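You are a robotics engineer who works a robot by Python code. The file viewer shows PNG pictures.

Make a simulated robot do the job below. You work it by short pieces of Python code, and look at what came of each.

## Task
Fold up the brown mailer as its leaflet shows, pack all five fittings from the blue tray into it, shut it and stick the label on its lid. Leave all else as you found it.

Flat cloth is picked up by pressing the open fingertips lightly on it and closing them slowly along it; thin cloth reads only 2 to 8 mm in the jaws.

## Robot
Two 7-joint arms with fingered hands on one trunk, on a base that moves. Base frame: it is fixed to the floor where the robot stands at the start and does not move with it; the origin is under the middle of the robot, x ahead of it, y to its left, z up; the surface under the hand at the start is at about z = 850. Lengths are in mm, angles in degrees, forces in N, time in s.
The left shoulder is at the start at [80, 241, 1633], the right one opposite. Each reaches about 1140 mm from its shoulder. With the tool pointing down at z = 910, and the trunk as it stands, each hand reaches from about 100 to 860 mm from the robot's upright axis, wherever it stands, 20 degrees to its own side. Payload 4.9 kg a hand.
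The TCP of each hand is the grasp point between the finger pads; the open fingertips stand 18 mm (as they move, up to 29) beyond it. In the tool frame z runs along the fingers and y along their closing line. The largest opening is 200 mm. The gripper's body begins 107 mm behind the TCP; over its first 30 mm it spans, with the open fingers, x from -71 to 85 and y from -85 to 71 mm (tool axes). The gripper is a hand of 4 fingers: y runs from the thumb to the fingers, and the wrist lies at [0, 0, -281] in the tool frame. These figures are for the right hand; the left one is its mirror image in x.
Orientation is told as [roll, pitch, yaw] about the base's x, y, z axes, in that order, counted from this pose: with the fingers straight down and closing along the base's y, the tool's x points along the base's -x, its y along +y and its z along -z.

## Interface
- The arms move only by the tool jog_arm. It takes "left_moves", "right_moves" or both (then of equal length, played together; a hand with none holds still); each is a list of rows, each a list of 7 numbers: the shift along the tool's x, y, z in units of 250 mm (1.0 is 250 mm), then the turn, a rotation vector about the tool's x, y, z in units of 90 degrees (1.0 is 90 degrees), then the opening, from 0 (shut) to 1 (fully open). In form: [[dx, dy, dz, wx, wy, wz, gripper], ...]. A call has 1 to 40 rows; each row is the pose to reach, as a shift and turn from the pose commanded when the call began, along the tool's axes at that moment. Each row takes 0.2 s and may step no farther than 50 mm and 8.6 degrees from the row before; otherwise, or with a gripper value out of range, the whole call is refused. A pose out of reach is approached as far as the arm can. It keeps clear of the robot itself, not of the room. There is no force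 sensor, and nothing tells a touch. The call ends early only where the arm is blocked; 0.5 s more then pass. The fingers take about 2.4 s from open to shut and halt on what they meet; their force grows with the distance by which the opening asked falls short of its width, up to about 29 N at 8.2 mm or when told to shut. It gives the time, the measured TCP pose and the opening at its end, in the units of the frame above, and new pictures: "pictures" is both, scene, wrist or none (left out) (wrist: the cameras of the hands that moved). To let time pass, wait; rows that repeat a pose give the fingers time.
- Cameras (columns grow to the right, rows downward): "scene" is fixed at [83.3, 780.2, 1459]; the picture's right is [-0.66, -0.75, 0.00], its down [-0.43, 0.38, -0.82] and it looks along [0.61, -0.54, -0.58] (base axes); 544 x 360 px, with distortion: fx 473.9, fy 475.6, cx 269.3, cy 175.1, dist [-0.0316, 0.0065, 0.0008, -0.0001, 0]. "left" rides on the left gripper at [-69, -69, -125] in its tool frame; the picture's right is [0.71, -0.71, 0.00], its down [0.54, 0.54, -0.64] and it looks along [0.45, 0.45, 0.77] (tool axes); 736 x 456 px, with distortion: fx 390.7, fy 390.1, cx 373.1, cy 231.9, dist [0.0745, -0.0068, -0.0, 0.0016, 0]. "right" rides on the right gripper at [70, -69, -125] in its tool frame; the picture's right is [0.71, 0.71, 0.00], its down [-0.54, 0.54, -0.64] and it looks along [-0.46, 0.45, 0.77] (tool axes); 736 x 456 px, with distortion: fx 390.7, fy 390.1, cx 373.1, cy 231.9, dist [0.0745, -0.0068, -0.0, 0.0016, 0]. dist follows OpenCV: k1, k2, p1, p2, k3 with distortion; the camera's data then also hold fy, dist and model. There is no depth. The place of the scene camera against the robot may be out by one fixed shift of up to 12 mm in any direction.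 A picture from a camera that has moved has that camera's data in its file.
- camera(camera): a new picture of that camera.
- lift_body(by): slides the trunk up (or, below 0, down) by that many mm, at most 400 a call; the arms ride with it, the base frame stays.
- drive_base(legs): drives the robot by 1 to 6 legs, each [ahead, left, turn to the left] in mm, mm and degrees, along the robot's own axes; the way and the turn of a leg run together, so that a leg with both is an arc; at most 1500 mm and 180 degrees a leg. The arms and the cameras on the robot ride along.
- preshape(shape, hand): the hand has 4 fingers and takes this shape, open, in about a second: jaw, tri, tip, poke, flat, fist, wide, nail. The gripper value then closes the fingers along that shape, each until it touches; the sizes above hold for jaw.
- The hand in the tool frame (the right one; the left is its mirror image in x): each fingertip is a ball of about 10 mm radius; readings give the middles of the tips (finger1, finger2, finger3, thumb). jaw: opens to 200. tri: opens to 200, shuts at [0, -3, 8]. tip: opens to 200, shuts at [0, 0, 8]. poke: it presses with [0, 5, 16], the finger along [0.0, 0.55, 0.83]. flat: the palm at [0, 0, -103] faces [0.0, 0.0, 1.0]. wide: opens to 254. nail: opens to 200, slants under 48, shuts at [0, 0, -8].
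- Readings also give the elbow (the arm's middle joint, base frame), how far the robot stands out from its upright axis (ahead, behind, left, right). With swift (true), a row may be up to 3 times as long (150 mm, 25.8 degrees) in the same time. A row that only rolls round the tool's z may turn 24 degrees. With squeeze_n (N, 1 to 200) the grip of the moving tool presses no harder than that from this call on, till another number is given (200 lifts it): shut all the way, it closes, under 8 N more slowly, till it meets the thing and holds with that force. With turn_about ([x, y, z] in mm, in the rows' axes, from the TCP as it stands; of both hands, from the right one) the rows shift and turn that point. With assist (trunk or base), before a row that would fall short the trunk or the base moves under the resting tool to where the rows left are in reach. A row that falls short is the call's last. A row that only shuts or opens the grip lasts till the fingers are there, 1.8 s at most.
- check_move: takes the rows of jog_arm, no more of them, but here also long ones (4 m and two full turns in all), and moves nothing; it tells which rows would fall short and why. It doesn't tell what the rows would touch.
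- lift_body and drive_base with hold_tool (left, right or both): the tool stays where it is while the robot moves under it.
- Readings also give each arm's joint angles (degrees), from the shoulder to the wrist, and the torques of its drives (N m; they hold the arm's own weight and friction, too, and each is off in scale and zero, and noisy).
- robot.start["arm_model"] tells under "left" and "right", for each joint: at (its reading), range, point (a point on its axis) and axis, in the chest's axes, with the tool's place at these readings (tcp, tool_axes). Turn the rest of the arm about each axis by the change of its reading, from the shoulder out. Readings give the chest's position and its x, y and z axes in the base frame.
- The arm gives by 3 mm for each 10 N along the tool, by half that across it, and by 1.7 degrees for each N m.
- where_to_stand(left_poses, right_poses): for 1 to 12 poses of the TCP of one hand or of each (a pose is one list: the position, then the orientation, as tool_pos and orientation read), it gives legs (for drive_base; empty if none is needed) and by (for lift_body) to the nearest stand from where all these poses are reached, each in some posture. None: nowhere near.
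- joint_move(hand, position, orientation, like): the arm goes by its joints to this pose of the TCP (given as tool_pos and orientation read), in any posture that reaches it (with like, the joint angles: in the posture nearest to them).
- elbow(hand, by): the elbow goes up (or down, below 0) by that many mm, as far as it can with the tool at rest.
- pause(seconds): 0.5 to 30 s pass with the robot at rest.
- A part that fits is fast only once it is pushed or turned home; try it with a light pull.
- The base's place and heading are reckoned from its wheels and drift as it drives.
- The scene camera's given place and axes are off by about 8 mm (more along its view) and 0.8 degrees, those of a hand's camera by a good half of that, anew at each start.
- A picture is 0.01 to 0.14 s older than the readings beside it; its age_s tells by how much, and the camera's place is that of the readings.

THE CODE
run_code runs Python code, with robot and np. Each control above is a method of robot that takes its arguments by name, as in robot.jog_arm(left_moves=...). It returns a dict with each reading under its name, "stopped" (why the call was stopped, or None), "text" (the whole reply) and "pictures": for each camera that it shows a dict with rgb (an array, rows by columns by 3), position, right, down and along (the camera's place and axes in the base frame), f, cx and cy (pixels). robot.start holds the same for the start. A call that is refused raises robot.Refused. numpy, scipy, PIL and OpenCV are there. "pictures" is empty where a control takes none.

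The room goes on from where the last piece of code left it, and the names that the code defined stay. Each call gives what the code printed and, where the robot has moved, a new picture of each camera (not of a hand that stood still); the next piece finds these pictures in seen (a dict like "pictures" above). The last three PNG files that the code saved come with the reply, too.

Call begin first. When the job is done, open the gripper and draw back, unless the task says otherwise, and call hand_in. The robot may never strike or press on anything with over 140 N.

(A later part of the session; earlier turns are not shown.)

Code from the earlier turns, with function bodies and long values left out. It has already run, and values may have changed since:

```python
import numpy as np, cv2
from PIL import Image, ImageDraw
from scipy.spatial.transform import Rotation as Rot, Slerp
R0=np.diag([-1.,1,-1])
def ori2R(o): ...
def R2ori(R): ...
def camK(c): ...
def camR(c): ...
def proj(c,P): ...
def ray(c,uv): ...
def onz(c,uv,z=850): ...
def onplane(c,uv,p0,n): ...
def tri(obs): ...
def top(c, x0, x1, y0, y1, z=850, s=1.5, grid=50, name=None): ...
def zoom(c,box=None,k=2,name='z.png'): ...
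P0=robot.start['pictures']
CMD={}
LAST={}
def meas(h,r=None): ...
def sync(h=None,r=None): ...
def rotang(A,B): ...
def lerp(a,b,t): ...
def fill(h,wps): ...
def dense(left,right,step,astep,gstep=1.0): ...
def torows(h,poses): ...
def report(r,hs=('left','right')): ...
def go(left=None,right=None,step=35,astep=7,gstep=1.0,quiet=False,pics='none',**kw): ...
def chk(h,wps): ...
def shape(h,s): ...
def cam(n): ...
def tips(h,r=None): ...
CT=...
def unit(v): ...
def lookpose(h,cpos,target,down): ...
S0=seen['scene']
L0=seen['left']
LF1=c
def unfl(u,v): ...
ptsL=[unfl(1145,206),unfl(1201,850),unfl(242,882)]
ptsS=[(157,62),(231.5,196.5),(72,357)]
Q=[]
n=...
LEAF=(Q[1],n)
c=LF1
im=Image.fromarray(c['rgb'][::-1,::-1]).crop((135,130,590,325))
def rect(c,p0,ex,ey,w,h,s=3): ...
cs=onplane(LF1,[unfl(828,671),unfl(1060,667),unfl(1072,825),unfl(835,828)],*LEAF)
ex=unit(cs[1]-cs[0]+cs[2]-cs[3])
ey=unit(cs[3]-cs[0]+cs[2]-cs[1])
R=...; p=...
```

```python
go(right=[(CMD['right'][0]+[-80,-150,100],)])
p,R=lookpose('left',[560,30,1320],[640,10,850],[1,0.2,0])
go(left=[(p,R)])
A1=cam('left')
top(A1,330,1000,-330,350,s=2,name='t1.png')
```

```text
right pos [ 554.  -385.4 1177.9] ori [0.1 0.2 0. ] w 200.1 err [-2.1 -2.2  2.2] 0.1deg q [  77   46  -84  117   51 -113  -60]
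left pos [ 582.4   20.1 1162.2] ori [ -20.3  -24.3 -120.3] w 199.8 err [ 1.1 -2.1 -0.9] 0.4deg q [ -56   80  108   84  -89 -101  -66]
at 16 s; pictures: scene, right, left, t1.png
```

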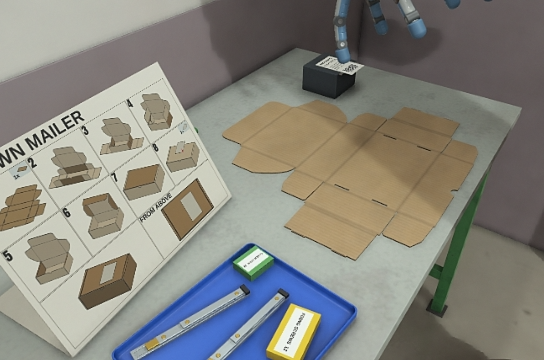

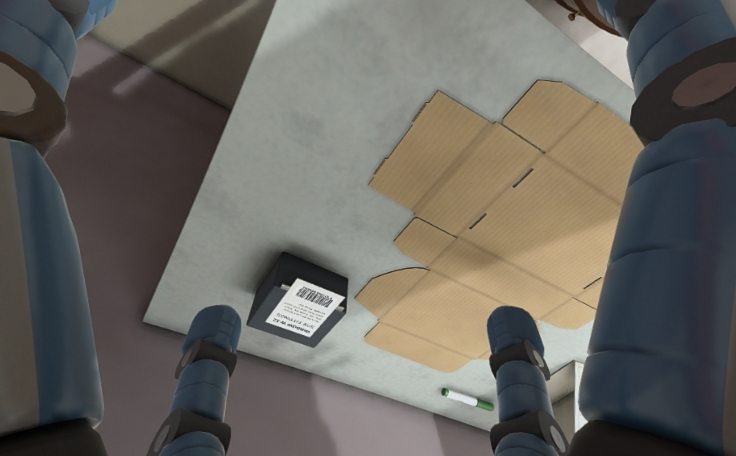

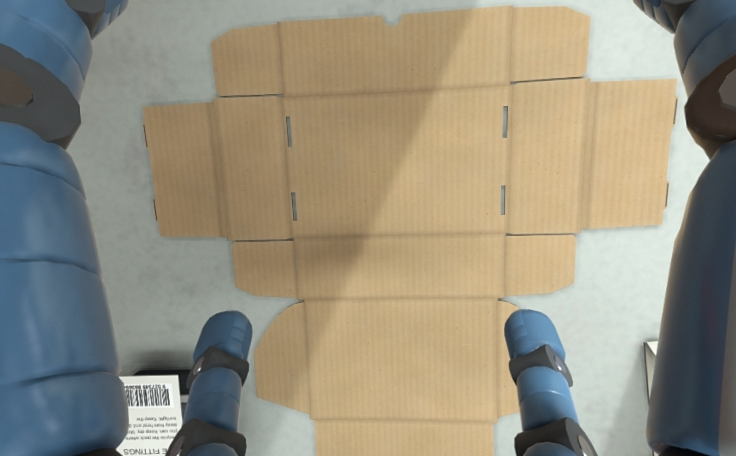

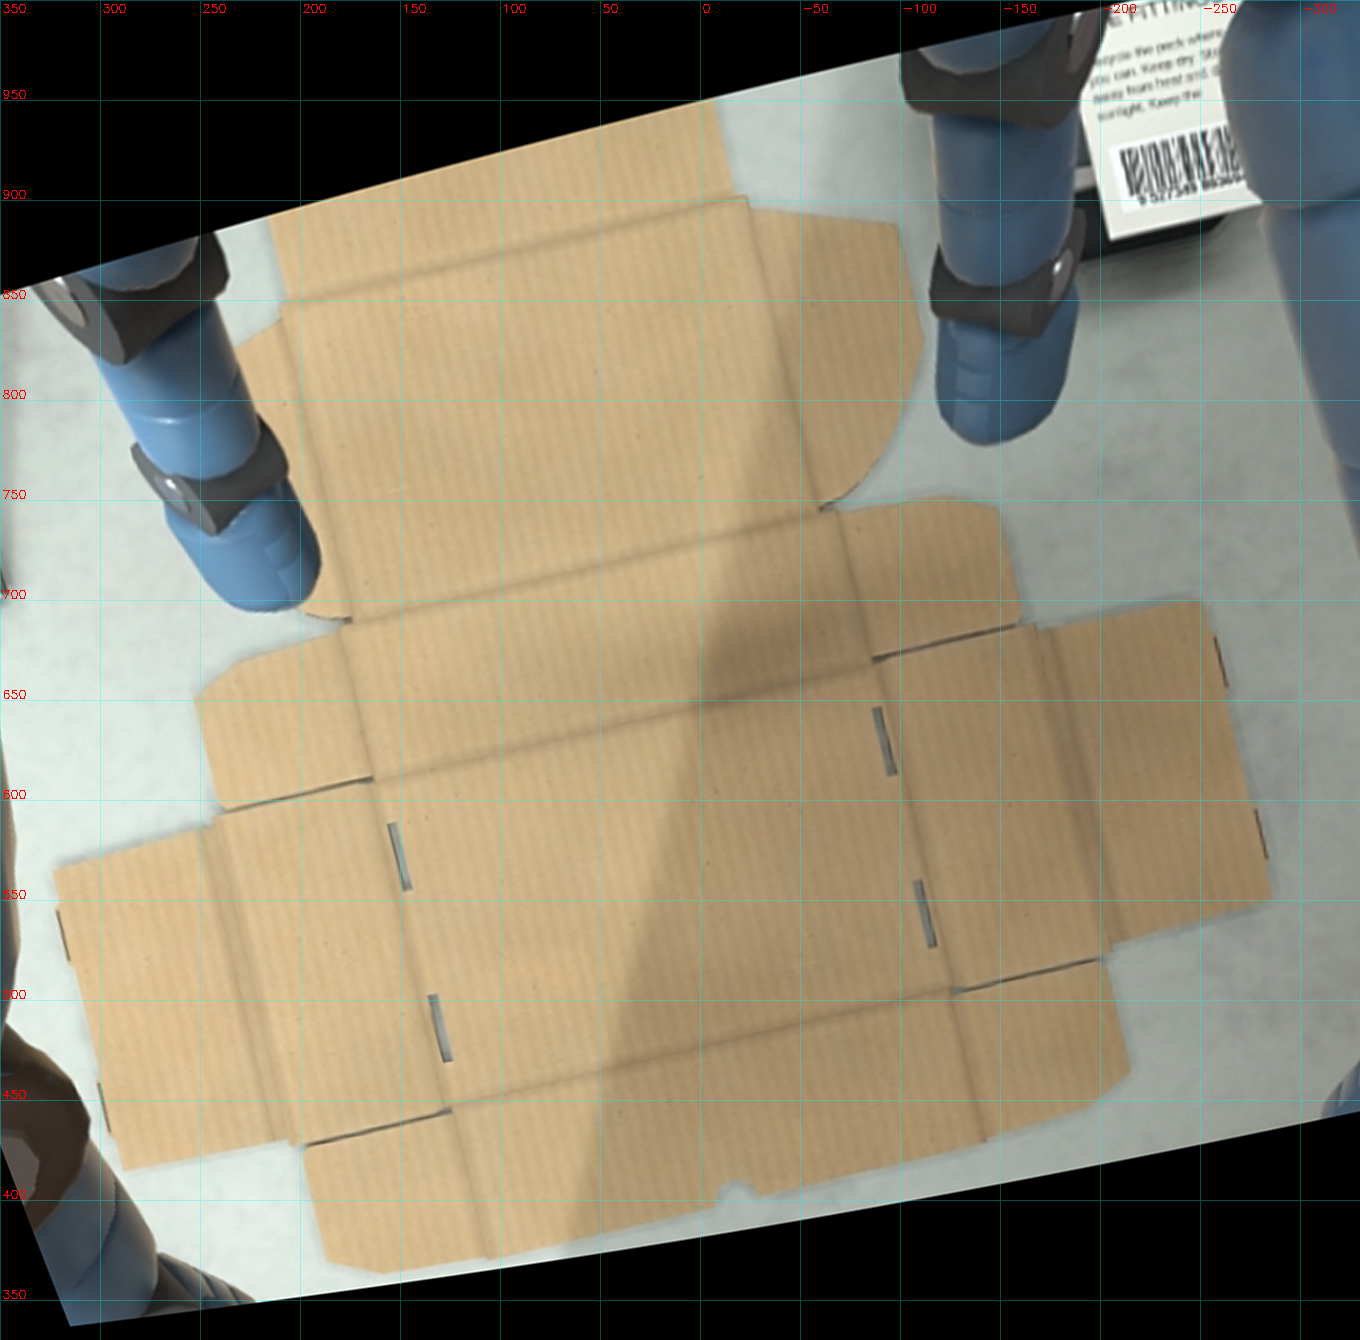

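```python
go(left=[([480,380,1080],ori2R([0,0,-40]))])
ims=[]
def snap():
    c=cam('scene'); u,v=proj(c,meas('left')[0]+[0,0,60]); u=int(u);v=int(v)
    im=Image.fromarray(c['rgb']).crop((u-150,v-130,u+150,v+120)).resize((480,400),Image.LANCZOS); ims.append(np.array(im))
for sname in ['poke','flat','fist','nail','tip','wide']:
    shape('left',sname); snap()
    if sname in('nail','tip'):
        r=go(left=[(None,None,0.0)],quiet=True); r=go(left=[(None,None,0.0)],quiet=True);print(r['left_gripper_width'],r['left_fingertips']); snap()
Image.fromarray(np.vstack([np.hstack(ims[:4]),np.hstack(ims[4:8])])).save('shapes.png')
```

```text
left pos [ 479.8  380.1 1079.1] ori [  0.3   0.2 -39.8] w 199.8 err [-0.2  0.1 -0.9] 0.4deg q [-42  72 118 120 -59 -77 -36]
left poke 0.0 [[-32.1, -0.1, -35.4], [0.7, 32.9, -35.8], [32.0, -0.1, -35.2], [0.1, 3.9, 6.3]] None
left flat 195.2 [[-31.9, 4.9, 17.8], [1.2, 35.1, 19.0], [32.2, 2.6, 17.9], [0.1, 27.3, -10.2]] None
left fist 0.0 [[-4.9, -8.1, -8.2], [2.9, 1.1, -5.8], [5.3, -10.9, -8.6], [-0.1, 1.6, -23.1]] None
left nail 198.7 [[-127.0, -0.5, 0.6], [0.6, 93.1, 12.9], [124.2, -4.1, 3.5], [0.1, -103.3, 10.3]] None
22.4 [[-145.9, 0.3, -12.4], [-0.7, 16.6, -7.2], [146.4, -0.3, -13.4], [-0.2, -26.8, -7.7]]
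left tip 189.9 [[-145.9, 0.3, -12.4], [-0.1, 101.4, 10.5], [146.4, -0.3, -13.4], [0.0, -104.6, 9.3]] None
26.9 [[-145.9, 0.3, -12.4], [0.3, 21.0, 8.4], [146.4, -0.3, -13.4], [0.0, -24.9, 8.2]]
left wide 210.4 [[-137.8, -0.1, -9.1], [0.3, 129.9, -3.3], [138.3, -0.8, -8.7], [-0.7, -127.9, -4.3]] None
at 40 s; pictures: scene, left, shapes.png
```

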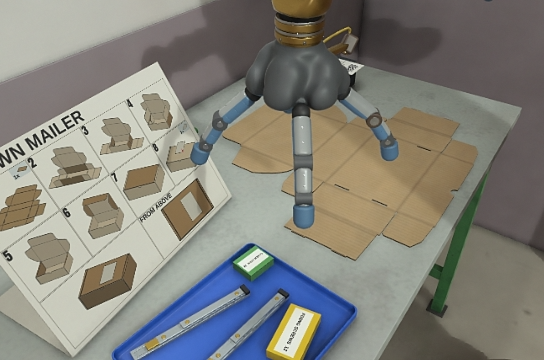

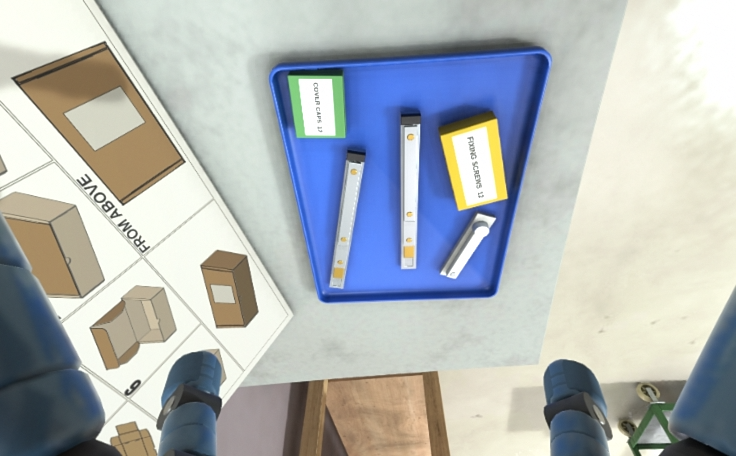

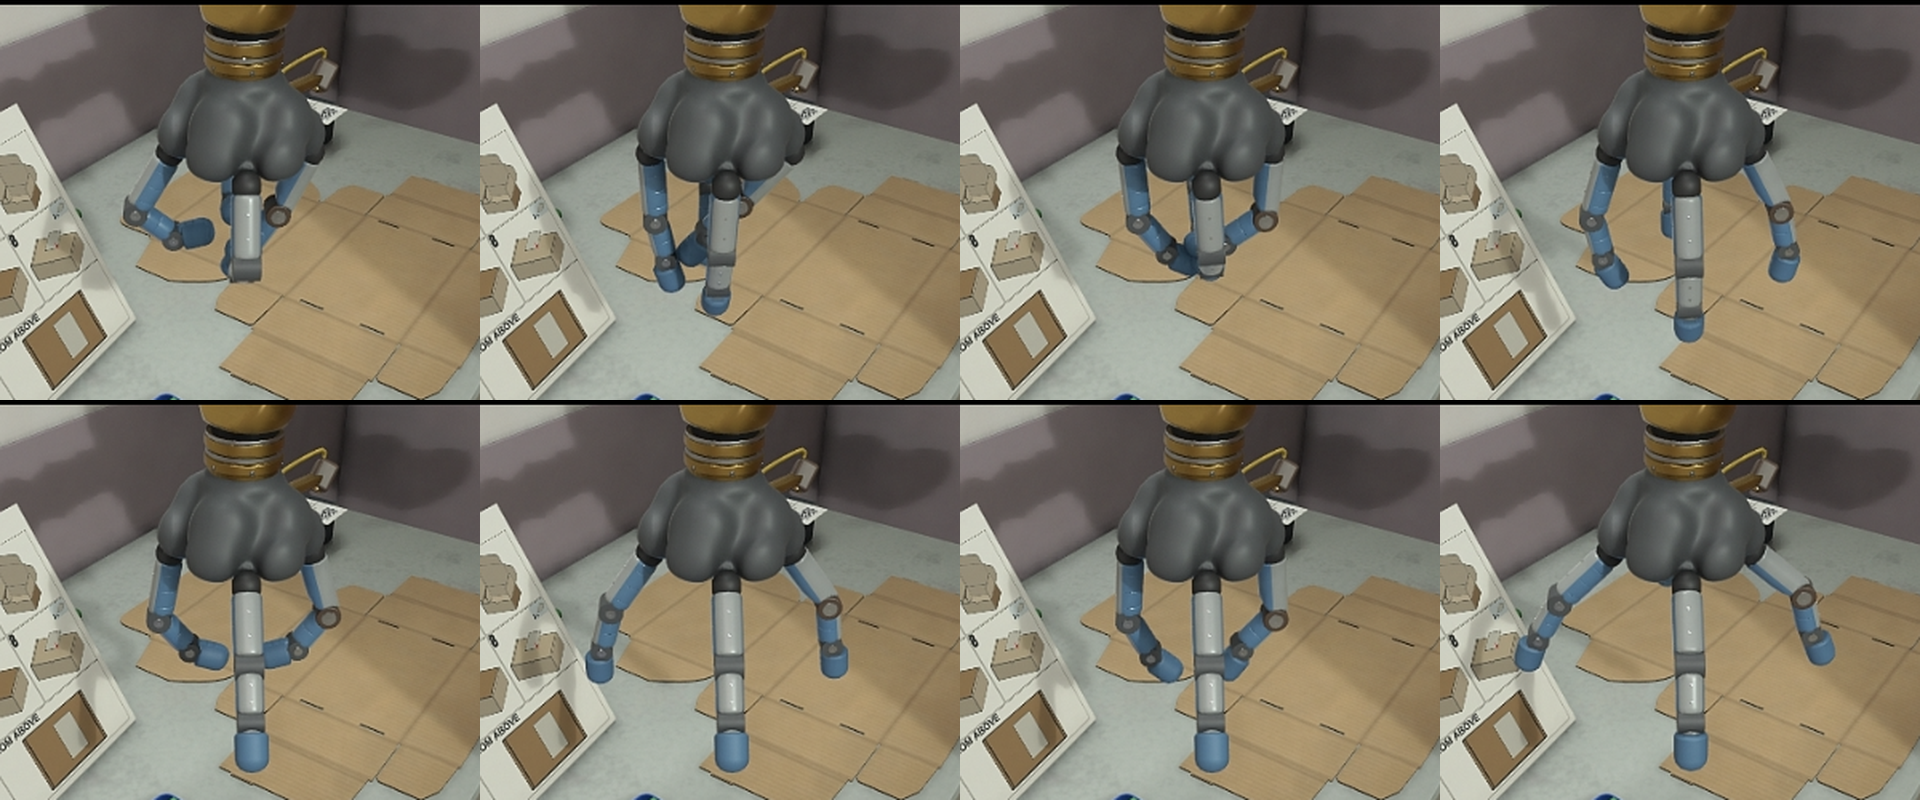

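```python
def grip(h,g,n=1,**kw):
    r=go(**{h:[(None,None,g)]*n},quiet=True,**kw); return r
def settle(t=0.6):
    r=robot.pause(seconds=t); LAST['r']=r; return r
TAB={}
pics=[]
for sname,gs in (('tri',[1,0.5,0.2,0]),('jaw',[0.8,0.6,0.45,0.3,0.15,0]),('tip',[0.6,0.4,0.2,0.1,0]),('nail',[0.6,0.4,0.3,0.24,0.2,0.1,0])):
    shape('left',sname); settle(1.5)
    for g in gs:
        grip('left',g); r=settle(1.2)
        TAB[sname,g]=np.array(r['left_fingertips']); print(sname,g,r['left_gripper_width'],r['left_fingertips'])
        if (sname,g) in (('nail',0.3),('nail',0.2),('nail',0),('tri',0.2)): pics.append(cam('left')['rgb'])
Image.fromarray(np.vstack([np.hstack(pics[:2]),np.hstack(pics[2:])])).save('n.png')
grip('left',0.2); settle(1)
```

```text
left tri 199.8 [[-111.1, -0.7, 8.3], [-0.8, 111.0, 7.9], [110.4, 0.1, 7.6], [-0.2, -109.8, 7.0]] None
tri 1 199.0 [[-110.8, 0.0, 7.2], [0.1, 109.9, 7.8], [109.8, -0.3, 8.0], [0.0, -109.9, 7.5]]
tri 0.5 100.0 [[-60.1, 0.3, 8.2], [-0.7, 60.2, 7.8], [58.9, -0.4, 7.5], [-0.3, -59.4, 8.2]]
tri 0.2 40.0 [[-28.7, -0.2, 8.0], [0.0, 29.1, 7.8], [29.8, -0.3, 8.6], [0.1, -30.5, 8.7]]
tri 0 0.0 [[-9.6, -0.3, 9.4], [0.0, 8.5, 8.4], [9.7, 0.4, 8.6], [0.3, -8.0, 7.9]]
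left jaw 190.4 [[-105.0, -0.3, 10.7], [0.0, 105.1, 10.7], [106.4, 0.0, 9.1], [-0.3, -104.7, 9.6]] None
jaw 0.8 160.4 [[-90.0, 0.4, 8.4], [-0.4, 89.2, 7.2], [88.5, 0.3, 7.5], [1.4, -89.8, 7.4]]
jaw 0.6 119.9 [[-69.8, 0.8, 7.9], [0.3, 68.9, 8.0], [69.6, 0.3, 8.5], [-0.2, -70.0, 7.7]]
jaw 0.45 90.8 [[-54.2, 0.4, 8.0], [0.3, 54.7, 8.0], [54.5, -0.5, 8.4], [0.3, -54.7, 8.8]]
jaw 0.3 59.1 [[-39.0, -0.7, 7.9], [0.7, 38.9, 8.4], [39.9, -0.7, 8.5], [-0.4, -40.4, 7.5]]
jaw 0.15 30.3 [[-25.2, -0.8, 8.2], [0.4, 25.1, 7.8], [24.2, 0.5, 8.3], [0.1, -24.7, 7.7]]
jaw 0 0.0 [[-9.5, 0.4, 8.4], [-0.2, 9.5, 8.4], [8.7, 0.0, 8.8], [0.6, -8.7, 9.1]]
left tip 191.6 [[-141.3, -0.3, -8.9], [0.3, 103.9, 10.3], [141.3, 0.5, -9.1], [0.2, -102.1, 11.4]] None
tip 0.6 119.8 [[-145.8, -1.1, -13.4], [-0.6, 68.5, 7.8], [146.3, 0.0, -13.8], [-0.1, -70.3, 7.3]]
tip 0.4 81.6 [[-146.2, -0.7, -13.8], [-0.6, 48.8, 8.2], [146.2, 0.3, -13.1], [-0.4, -49.9, 7.7]]
tip 0.2 40.3 [[-145.8, -0.1, -12.8], [0.4, 29.3, 8.5], [144.7, -0.1, -10.6], [-0.1, -30.3, 8.2]]
tip 0.1 19.0 [[-144.2, 0.5, -12.7], [-0.2, 20.3, 8.3], [142.6, 0.4, -9.6], [-0.1, -20.8, 7.8]]
tip 0 0.0 [[-123.4, -0.3, 4.6], [-0.5, 6.5, 7.7], [120.8, 0.3, 4.8], [-0.1, -5.4, 6.7]]
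left nail 186.5 [[-145.3, -0.1, -12.0], [0.5, 101.8, 11.3], [145.2, -0.2, -12.2], [0.4, -101.2, 11.1]] None
nail 0.6 119.8 [[-143.6, -0.5, -11.1], [0.3, 68.1, 7.9], [143.9, -0.6, -10.9], [-0.3, -70.1, 7.8]]
nail 0.4 79.8 [[-146.5, -0.1, -13.5], [0.5, 50.1, 8.2], [146.8, -0.6, -12.9], [-0.4, -48.9, 8.3]]
nail 0.3 59.9 [[-145.8, 0.4, -13.2], [0.1, 40.1, 0.3], [145.0, 0.5, -11.3], [-0.2, -39.7, 0.1]]
nail 0.24 47.9 [[-145.8, 0.4, -13.2], [0.6, 33.4, -8.1], [143.9, 0.0, -10.5], [-0.8, -34.2, -7.7]]
nail 0.2 39.6 [[-144.9, -0.1, -10.9], [0.7, 29.4, -8.1], [146.0, -0.5, -12.6], [-0.1, -30.8, -8.1]]
nail 0.1 20.3 [[-142.9, 0.3, -11.1], [-0.1, 19.8, -8.1], [145.6, -0.5, -14.1], [1.0, -20.0, -8.0]]
nail 0 0.0 [[-119.6, -0.4, 4.7], [-0.3, 6.2, -8.0], [116.5, -0.2, 5.8], [-0.2, -6.1, -10.6]]
at 112 s; pictures: scene, left, n.png
```

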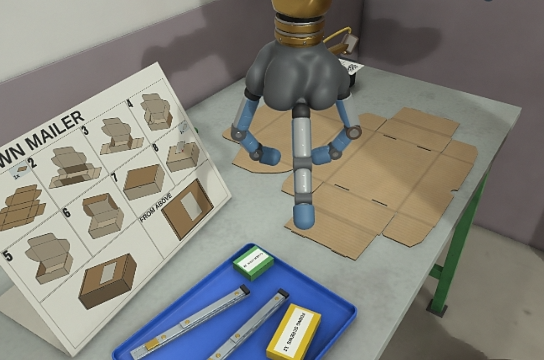

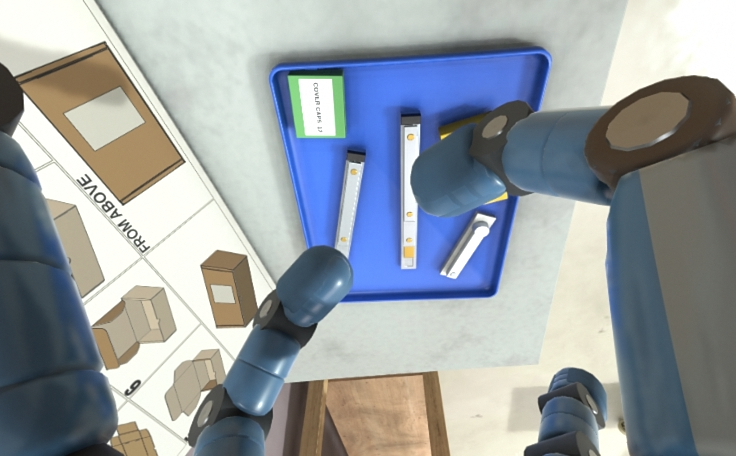

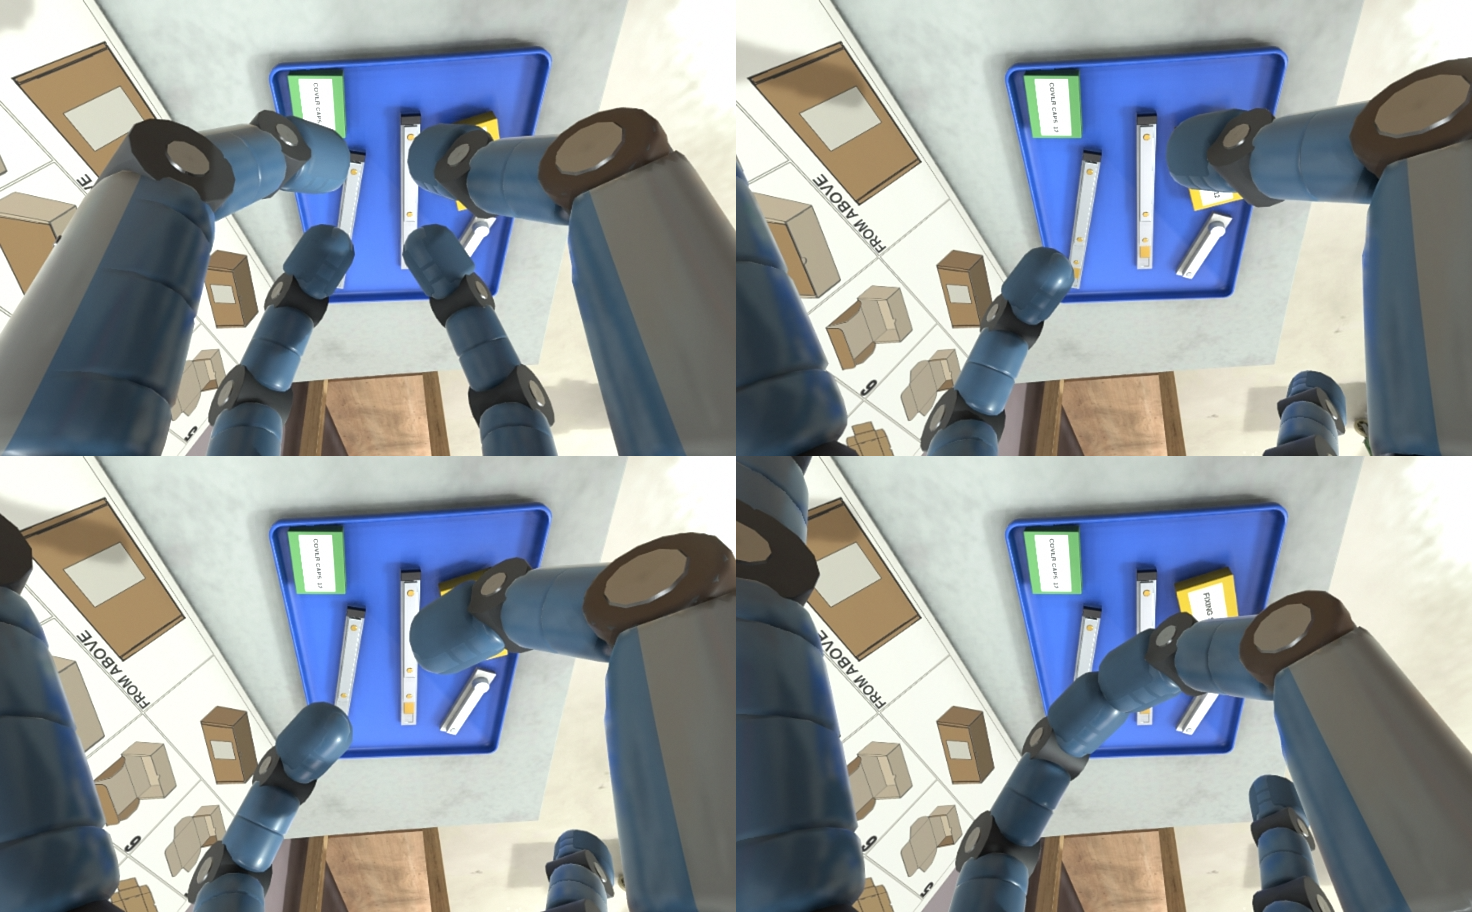

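```python
def toolcam(h,c):
    d=dict(c); d['position']=CT[h][0]; d['right'],d['down'],d['along']=CT[h][1]; return d
ct=toolcam('left',seen['left'])
print('nail.2 thumb PIP,DIP',onplane(ct,[(647,121),(495,126)],[-10,0,0],[1,0,0]))
print('nail.2 f2 PIP,DIP',onplane(ct,[(203,408),(265,311)],[-10,0,0],[1,0,0]))
print('tri.2 thumb',onplane(ct,[(602,153),(458,156)],[-10,0,0],[1,0,0]))
print('tri.2 f2',onplane(ct,[(224,386),(276,294)],[-10,0,0],[1,0,0]))
print('jaw1 f2',onplane(ct,[(172,452),(192,366)],[-10,0,0],[1,0,0]))
wf = r'''
TH=np.radians(13.2); O=np.array([558.5,17,0.])
def setW(th,o):
    global TH,O,RW
    TH=th;O=np.array([o[0],o[1],0.]);RW=Rot.from_euler('z',TH).as_matrix()
setW(TH,O)
ZT=850.
def Wp(p): return O+np.array([0,0,ZT])+np.array(p,float)@RW.T
def iW(P): return (np.array(P,float)-O-np.array([0,0,ZT]))@RW
def Wcam(c):
    d=dict(c); d['position']=iW(c['position'])
    for k in('right','down','along'): d[k]=np.array(c[k])@RW
    return d
def Rzy(z,y):
    z=unit(z); y=np.array(y,float); y=unit(y-z*(y@z)); return np.array([np.cross(y,z),y,z]).T
def WP(p,R,g=None,tp=(0,0,0)):
    # tool point tp at work-frame point p, with work-frame orientation R
    return (Wp(np.array(p,float)-R@np.array(tp,float)),RW@R,g)
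def wpose(h): return iW(CMD[h][0]),RW.T@CMD[h][1]
def wtips(h): return iW(tips(h))
def Rx(a): return Rot.from_euler('x',a,degrees=True).as_matrix()
def Ry(a): return Rot.from_euler('y',a,degrees=True).as_matrix()
def Rz(a): return Rot.from_euler('z',a,degrees=True).as_matrix()
def down(yaw): return Rz(yaw)@R0
'''
open('wf.py','w').write(wf); exec(wf)
top(Wcam(A1),-200,420,-330,330,z=3,s=2.2,grid=20,name='t1.png')
```

```text
nail.2 thumb PIP,DIP [[-10.   -81.86 -53.89]
 [-10.   -58.77 -19.74]]
nail.2 f2 PIP,DIP [[-10.    80.49 -52.09]
 [-10.    52.17 -22.96]]
tri.2 thumb [[-10.   -73.35 -54.72]
 [-10.   -45.86 -20.23]]
tri.2 f2 [[-10.    68.34 -48.36]
 [-10.    46.54 -17.43]]
jaw1 f2 [[-10.    94.42 -62.98]
 [-10.   110.23 -21.87]]
at 112 s; pictures: t1.png
```

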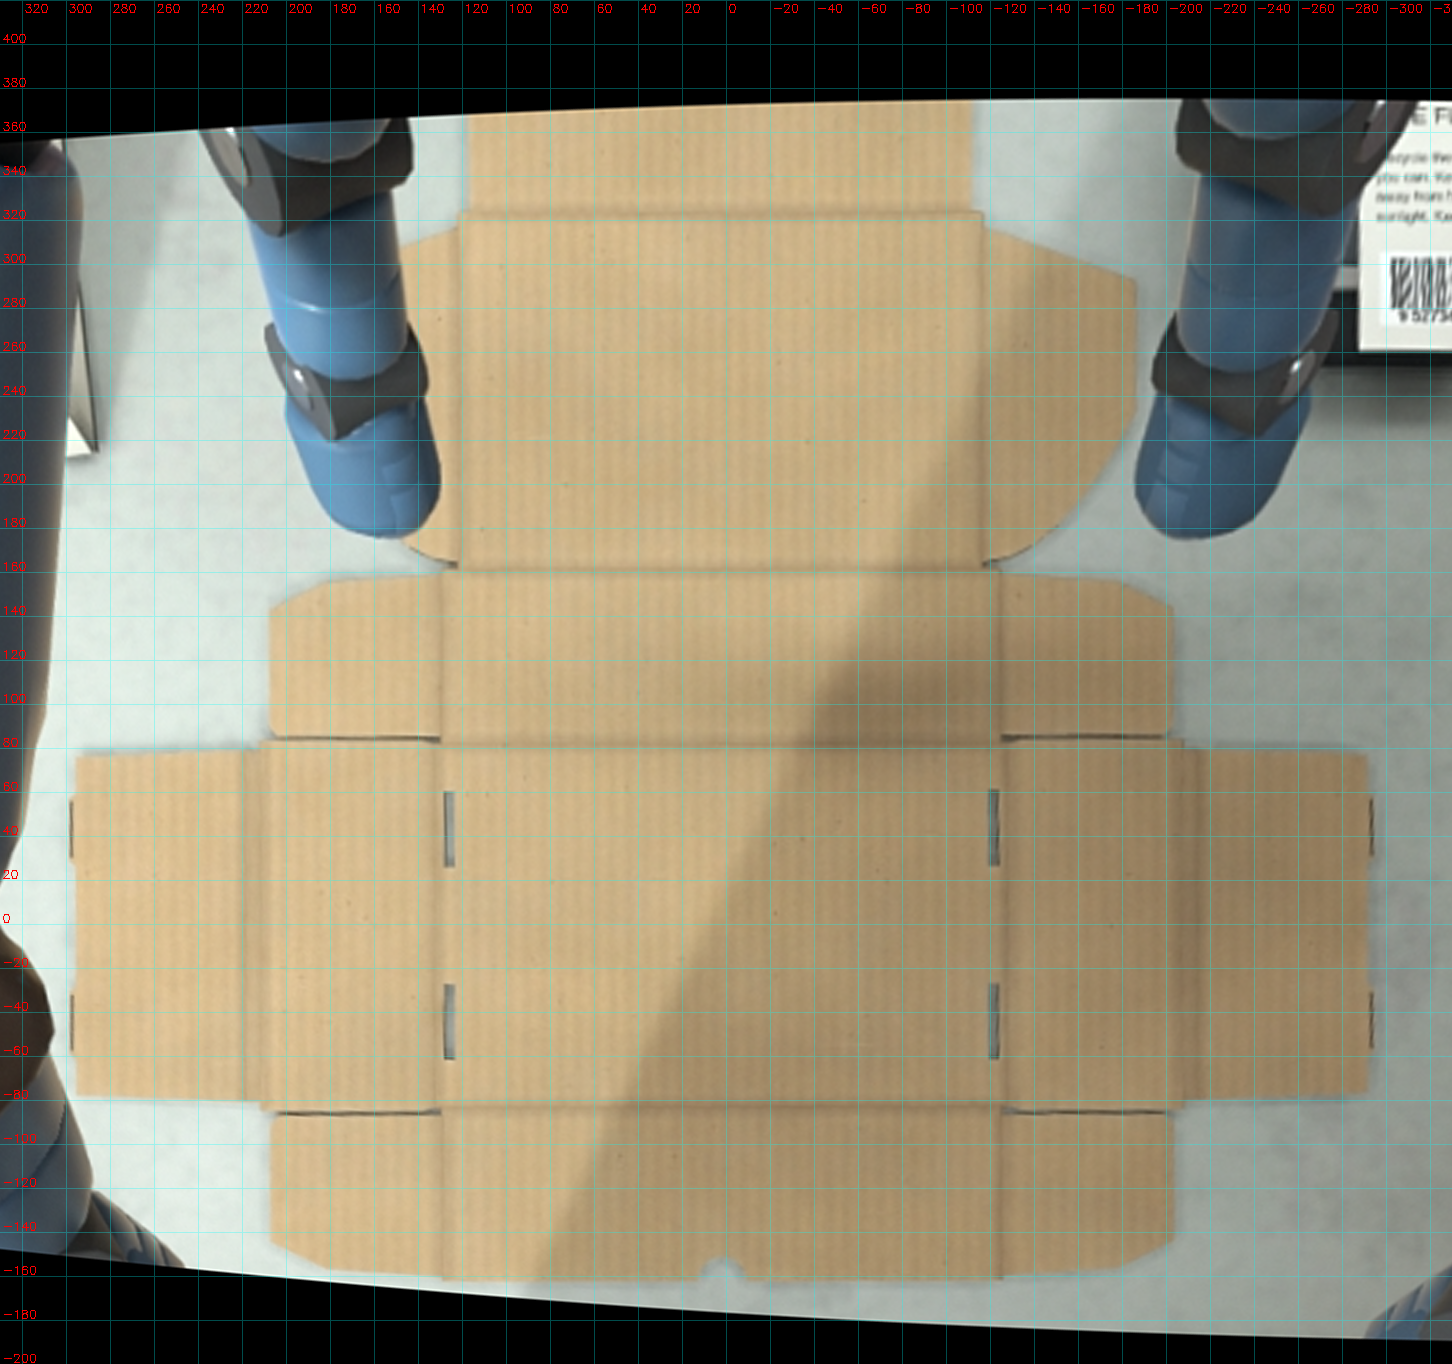

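```python
setW(TH,Wp([0,2,0])[:2])
shape('left','jaw')
VIEWS=[]
def view(h,yaw,z,off=(0,0)):
    R=down(yaw); d=R@CT[h][1][2]; d[2]=0; d=unit(d)
    go(**{h:[WP(np.array([off[0],off[1],z])-50*d,R)]},quiet=True); settle(0.5)
    c=cam(h); VIEWS.append((h,c,meas(h))); report(LAST['r'],[h])
for yaw,z in ((-45,200),(-135,160),(-90,260),(0,140),(45,200)): view('left',yaw,z)
go(left=[WP([-50,420,300],down(-45))])
for yaw,z in ((0,200),(-45,160),(45,260),(90,140),(135,200)): view('right',yaw,z)
go(right=[WP([0,-350,300],down(45))])
ims=[top(Wcam(c),-180,180,-220,220,z=2,s=0.9,grid=0) for h,c,_ in VIEWS]
Image.fromarray(np.vstack([np.hstack(ims[:5]),np.hstack(ims[5:])])).save('v.png')
```

```text
left jaw 193.9 [[-108.0, 0.2, 8.7], [0.3, 106.2, 9.4], [111.0, 0.4, 8.7], [-0.2, -107.2, 9.3]] None
left pos [ 568.6  -30.3 1050. ] ori [  0.2  -0.1 -31.8] w 199.2 err [-0.9 -0.6  0. ] 0.2deg q [-71  86 126  98 -79 -55  27]
left pos [ 506.9    7.6 1009.5] ori [  -0.1    0.2 -121.7] w 199.2 err [-2.5  0.1 -0.5] 0.2deg q [-81  73 122 105 -63 -65 -67]
left pos [ 531.2  -25.  1111.3] ori [  0.    0.1 -76.9] w 199.2 err [-0.5 -1.5  1.3] 0.1deg q [-85  75 110 108 -69 -77 -16]
left pos [599.2  -7.9 989.9] ori [ 0.1  0.  13.3] w 199.2 err [-1.3 -0.5 -0.1] 0.1deg q [-69  74 120  89 -72 -61  74]
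left pos [ 606.4   30.5 1050.4] ori [ 0.   0.  58.4] w 199.2 err [-0.3  0.1  0.4] 0.2deg q [-66  81 121  96 -76 -61 112]
left pos [ 414.2  420.  1149.6] ori [  0.   -0.2 -31.7] w 199.2 err [ 0.7  3.6 -0.4] 0.2deg q [ -44   57  107  132  -54 -101  -31]
right pos [ 530.5  -24.9 1050.9] ori [-0.3 -0.3 13.4] w 200.1 err [-1.2 -1.4  0.9] 0.5deg q [ 37  48 -99 107  46 -95 -32]
right pos [ 509.1    7.2 1012.2] ori [  0.   -0.1 -31.6] w 200.1 err [-0.3 -0.3  2.2] 0.2deg q [ 36  34 -93 104  34 -99   6]
right pos [ 567.9  -29.6 1111.9] ori [-0.2 -0.3 58.4] w 200.1 err [-1.6  0.1  1.9] 0.4deg q [ 34  60 -99 107  59 -91 -73]
right pos [601.4  -6.5 990.6] ori [ -0.1  -0.1 103.1] w 200.1 err [0.9 0.9 0.6] 0.2deg q [  25   61 -108   89   60  -74 -120]
right pos [ 607.7   29.5 1052. ] ori [  0.    0.  148.3] w 200.1 err [ 1.  -0.9  2. ] 0.1deg q [  20   70 -108   92   68  -74 -160]
right pos [ 637.6 -322.  1151.3] ori [ 0.2 -0.3 58.4] w 200.1 err [-0.4 -0.2  1.3] 0.4deg q [  61   73 -102  105   70  -83 -101]
at 151 s; pictures: scene, right, left, v.png
```

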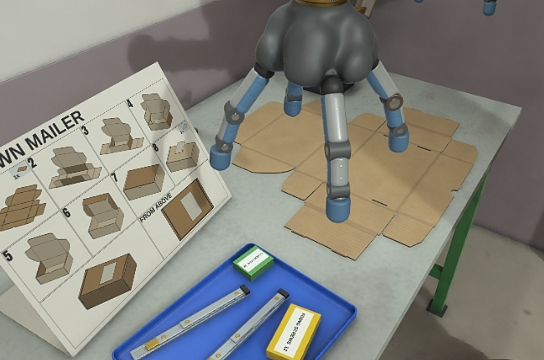

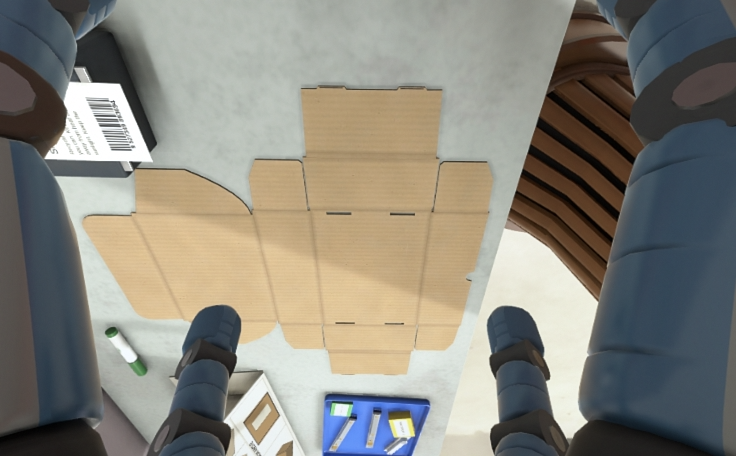

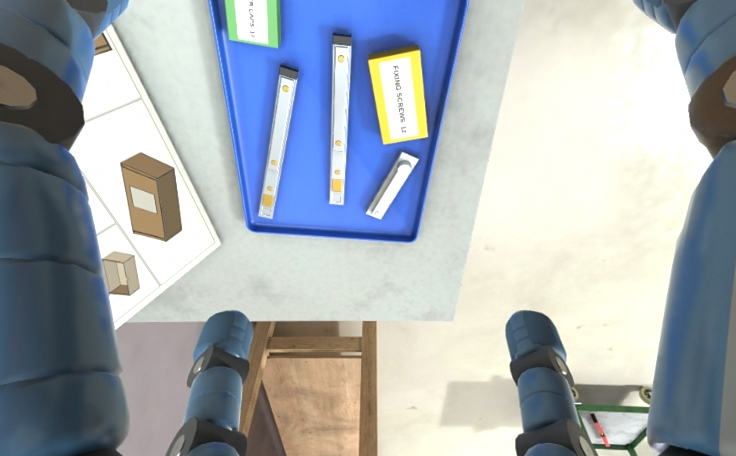

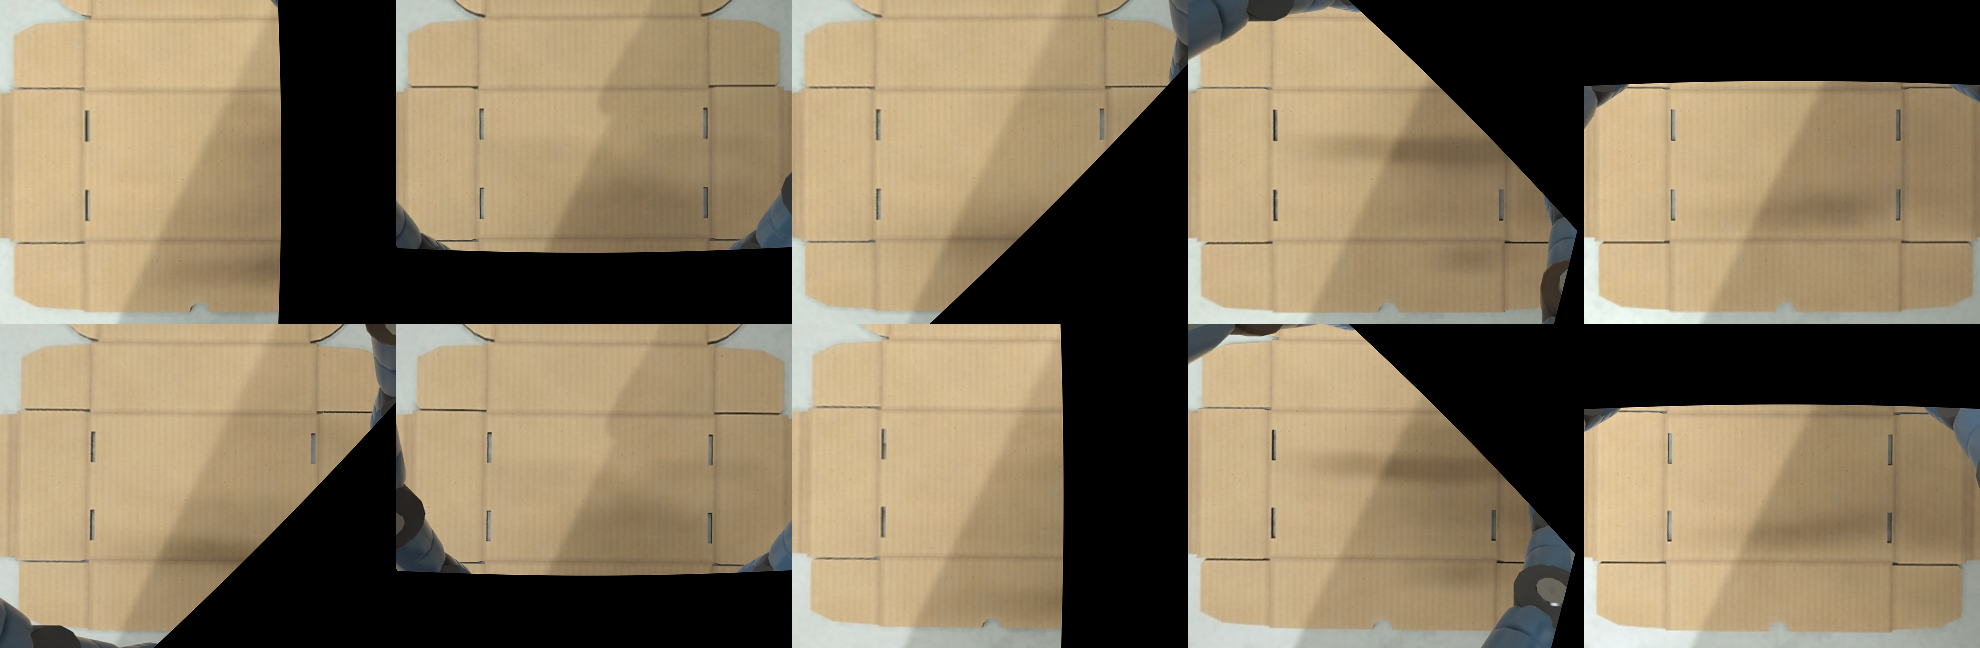

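```python
from scipy.optimize import least_squares
from scipy import ndimage as ndi
allv=[(h,c) for h,c,_ in VIEWS]+[('left',A1),('left',L0),('right',P0['right']),('right',seen['right']),('left',P0['left']),('scene',S0)]
SL=[(44,124),(-44,124),(44,-124),(-44,-124)]
OBS=[]
for h,c in allv:
    for k,(u,v) in enumerate(SL):
        uu,vv=u,v
        if h=='scene': uu+=20; vv-=20
        w=32 if h=='scene' else 28; wv=22 if h=='scene' else 14
        im=top(Wcam(c),uu-w,uu+w,vv-wv,vv+wv,z=2,s=4,grid=0).astype(float)
        if (im.sum(2)<5).any() or (im[...,2]>im[...,0]+15).mean()>0.03: continue
        rb=im[...,0]-im[...,2]; med=np.median(rb); m=rb<med*(0.6 if h!='scene' else 0.7)
        lab,n=ndi.label(m); best=None
        for i in range(1,n+1):
            ys,xs=np.nonzero(lab==i); L=(ys.max()-ys.min())/4
            if 28<L<40 and (xs.max()-xs.min())/4<10: best=(ys,xs)
        if best is None: continue
        ys,xs=best; wt=med-rb[ys,xs]
        P=Wp([uu+w-np.average(ys,weights=wt)/4, vv+wv-np.average(xs,weights=wt)/4,2])
        OBS.append((h,c,k,proj(c,P)))
print(len(OBS),[sum(o[0]==h for o in OBS) for h in('left','right','scene')])
def corr(c,x):
    R=camR(c).T; d=dict(c); d['position']=c['position']+R@x[:3]
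    R2=R@Rot.from_rotvec(np.radians(x[3:6])).as_matrix(); d['right'],d['down'],d['along']=R2.T; return d
def res(x):
    X={'left':x[0:6],'right':x[6:12],'scene':x[12:18]}; ox,oy,th,z,a,b=x[18:]
    out=[]
    for h,c,k,uv in OBS:
        p=np.array([np.sign(SL[k][0])*a,np.sign(SL[k][1])*b,0]); P=Rz(th)@p+[ox,oy,z]
        out+=list((proj(corr(c,X[h]),P)-uv)/1.0)
    out+=list(x[:12]/np.tile([3,3,3,.4,.4,.4],2))+list(x[12:18]/[10,10,14,.8,.8,.8])
    return np.array(out)
x0=np.r_[np.zeros(18),O[0],O[1],13.2,852,44,124]
sol=least_squares(res,x0); print(sol.x.reshape(4,6)); rr=res(sol.x)[:2*len(OBS)]; print(np.sqrt((rr**2).mean()),np.sqrt((res(x0)[:2*len(OBS)]**2).mean()))
print(np.sqrt(np.diag(np.linalg.inv(sol.jac.T@sol.jac))).reshape(4,6))
```

```text
43 [21, 20, 2]
[[ -2.5    0.63   6.14   0.34  -0.05   0.46]
 [  4.16  -0.74  -0.28  -0.26   0.09  -0.1 ]
 [  1.23   4.62   2.88  -0.53   0.16   0.07]
 [556.64  17.17  12.81 852.98  43.15 122.02]]
0.7716857430753031 4.156391537872028
[[ 1.11  1.37  0.93  0.15  0.16  0.11]
 [ 1.31  1.21  1.01  0.16  0.18  0.13]
 [ 8.21  8.11 12.76  0.48  0.48  0.74]
 [ 0.16  0.15  0.1   1.17  0.15  0.21]]
at 151 s; pictures: none, as the robot has not moved
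```

```python
XC={'left':sol.x[0:6].copy(),'right':sol.x[6:12].copy(),'scene':sol.x[12:18].copy()}
setW(np.radians(12.81),[556.64,17.17])
def fix(n,c): return Wcam(corr(c,XC[n]))
def wc(n): return fix(n,cam(n))
top(fix('left',A1),-200,420,-330,330,z=3,s=2.2,grid=20,name='t1.png')
top(fix('right',seen['right']),-260,520,-420,330,z=3,s=1.6,grid=20,name='t2.png')
zoom(S0,(200,40,540,290),5,'z.png')
```

```text
at 151 s; pictures: t1.png, t2.png, z.png
```

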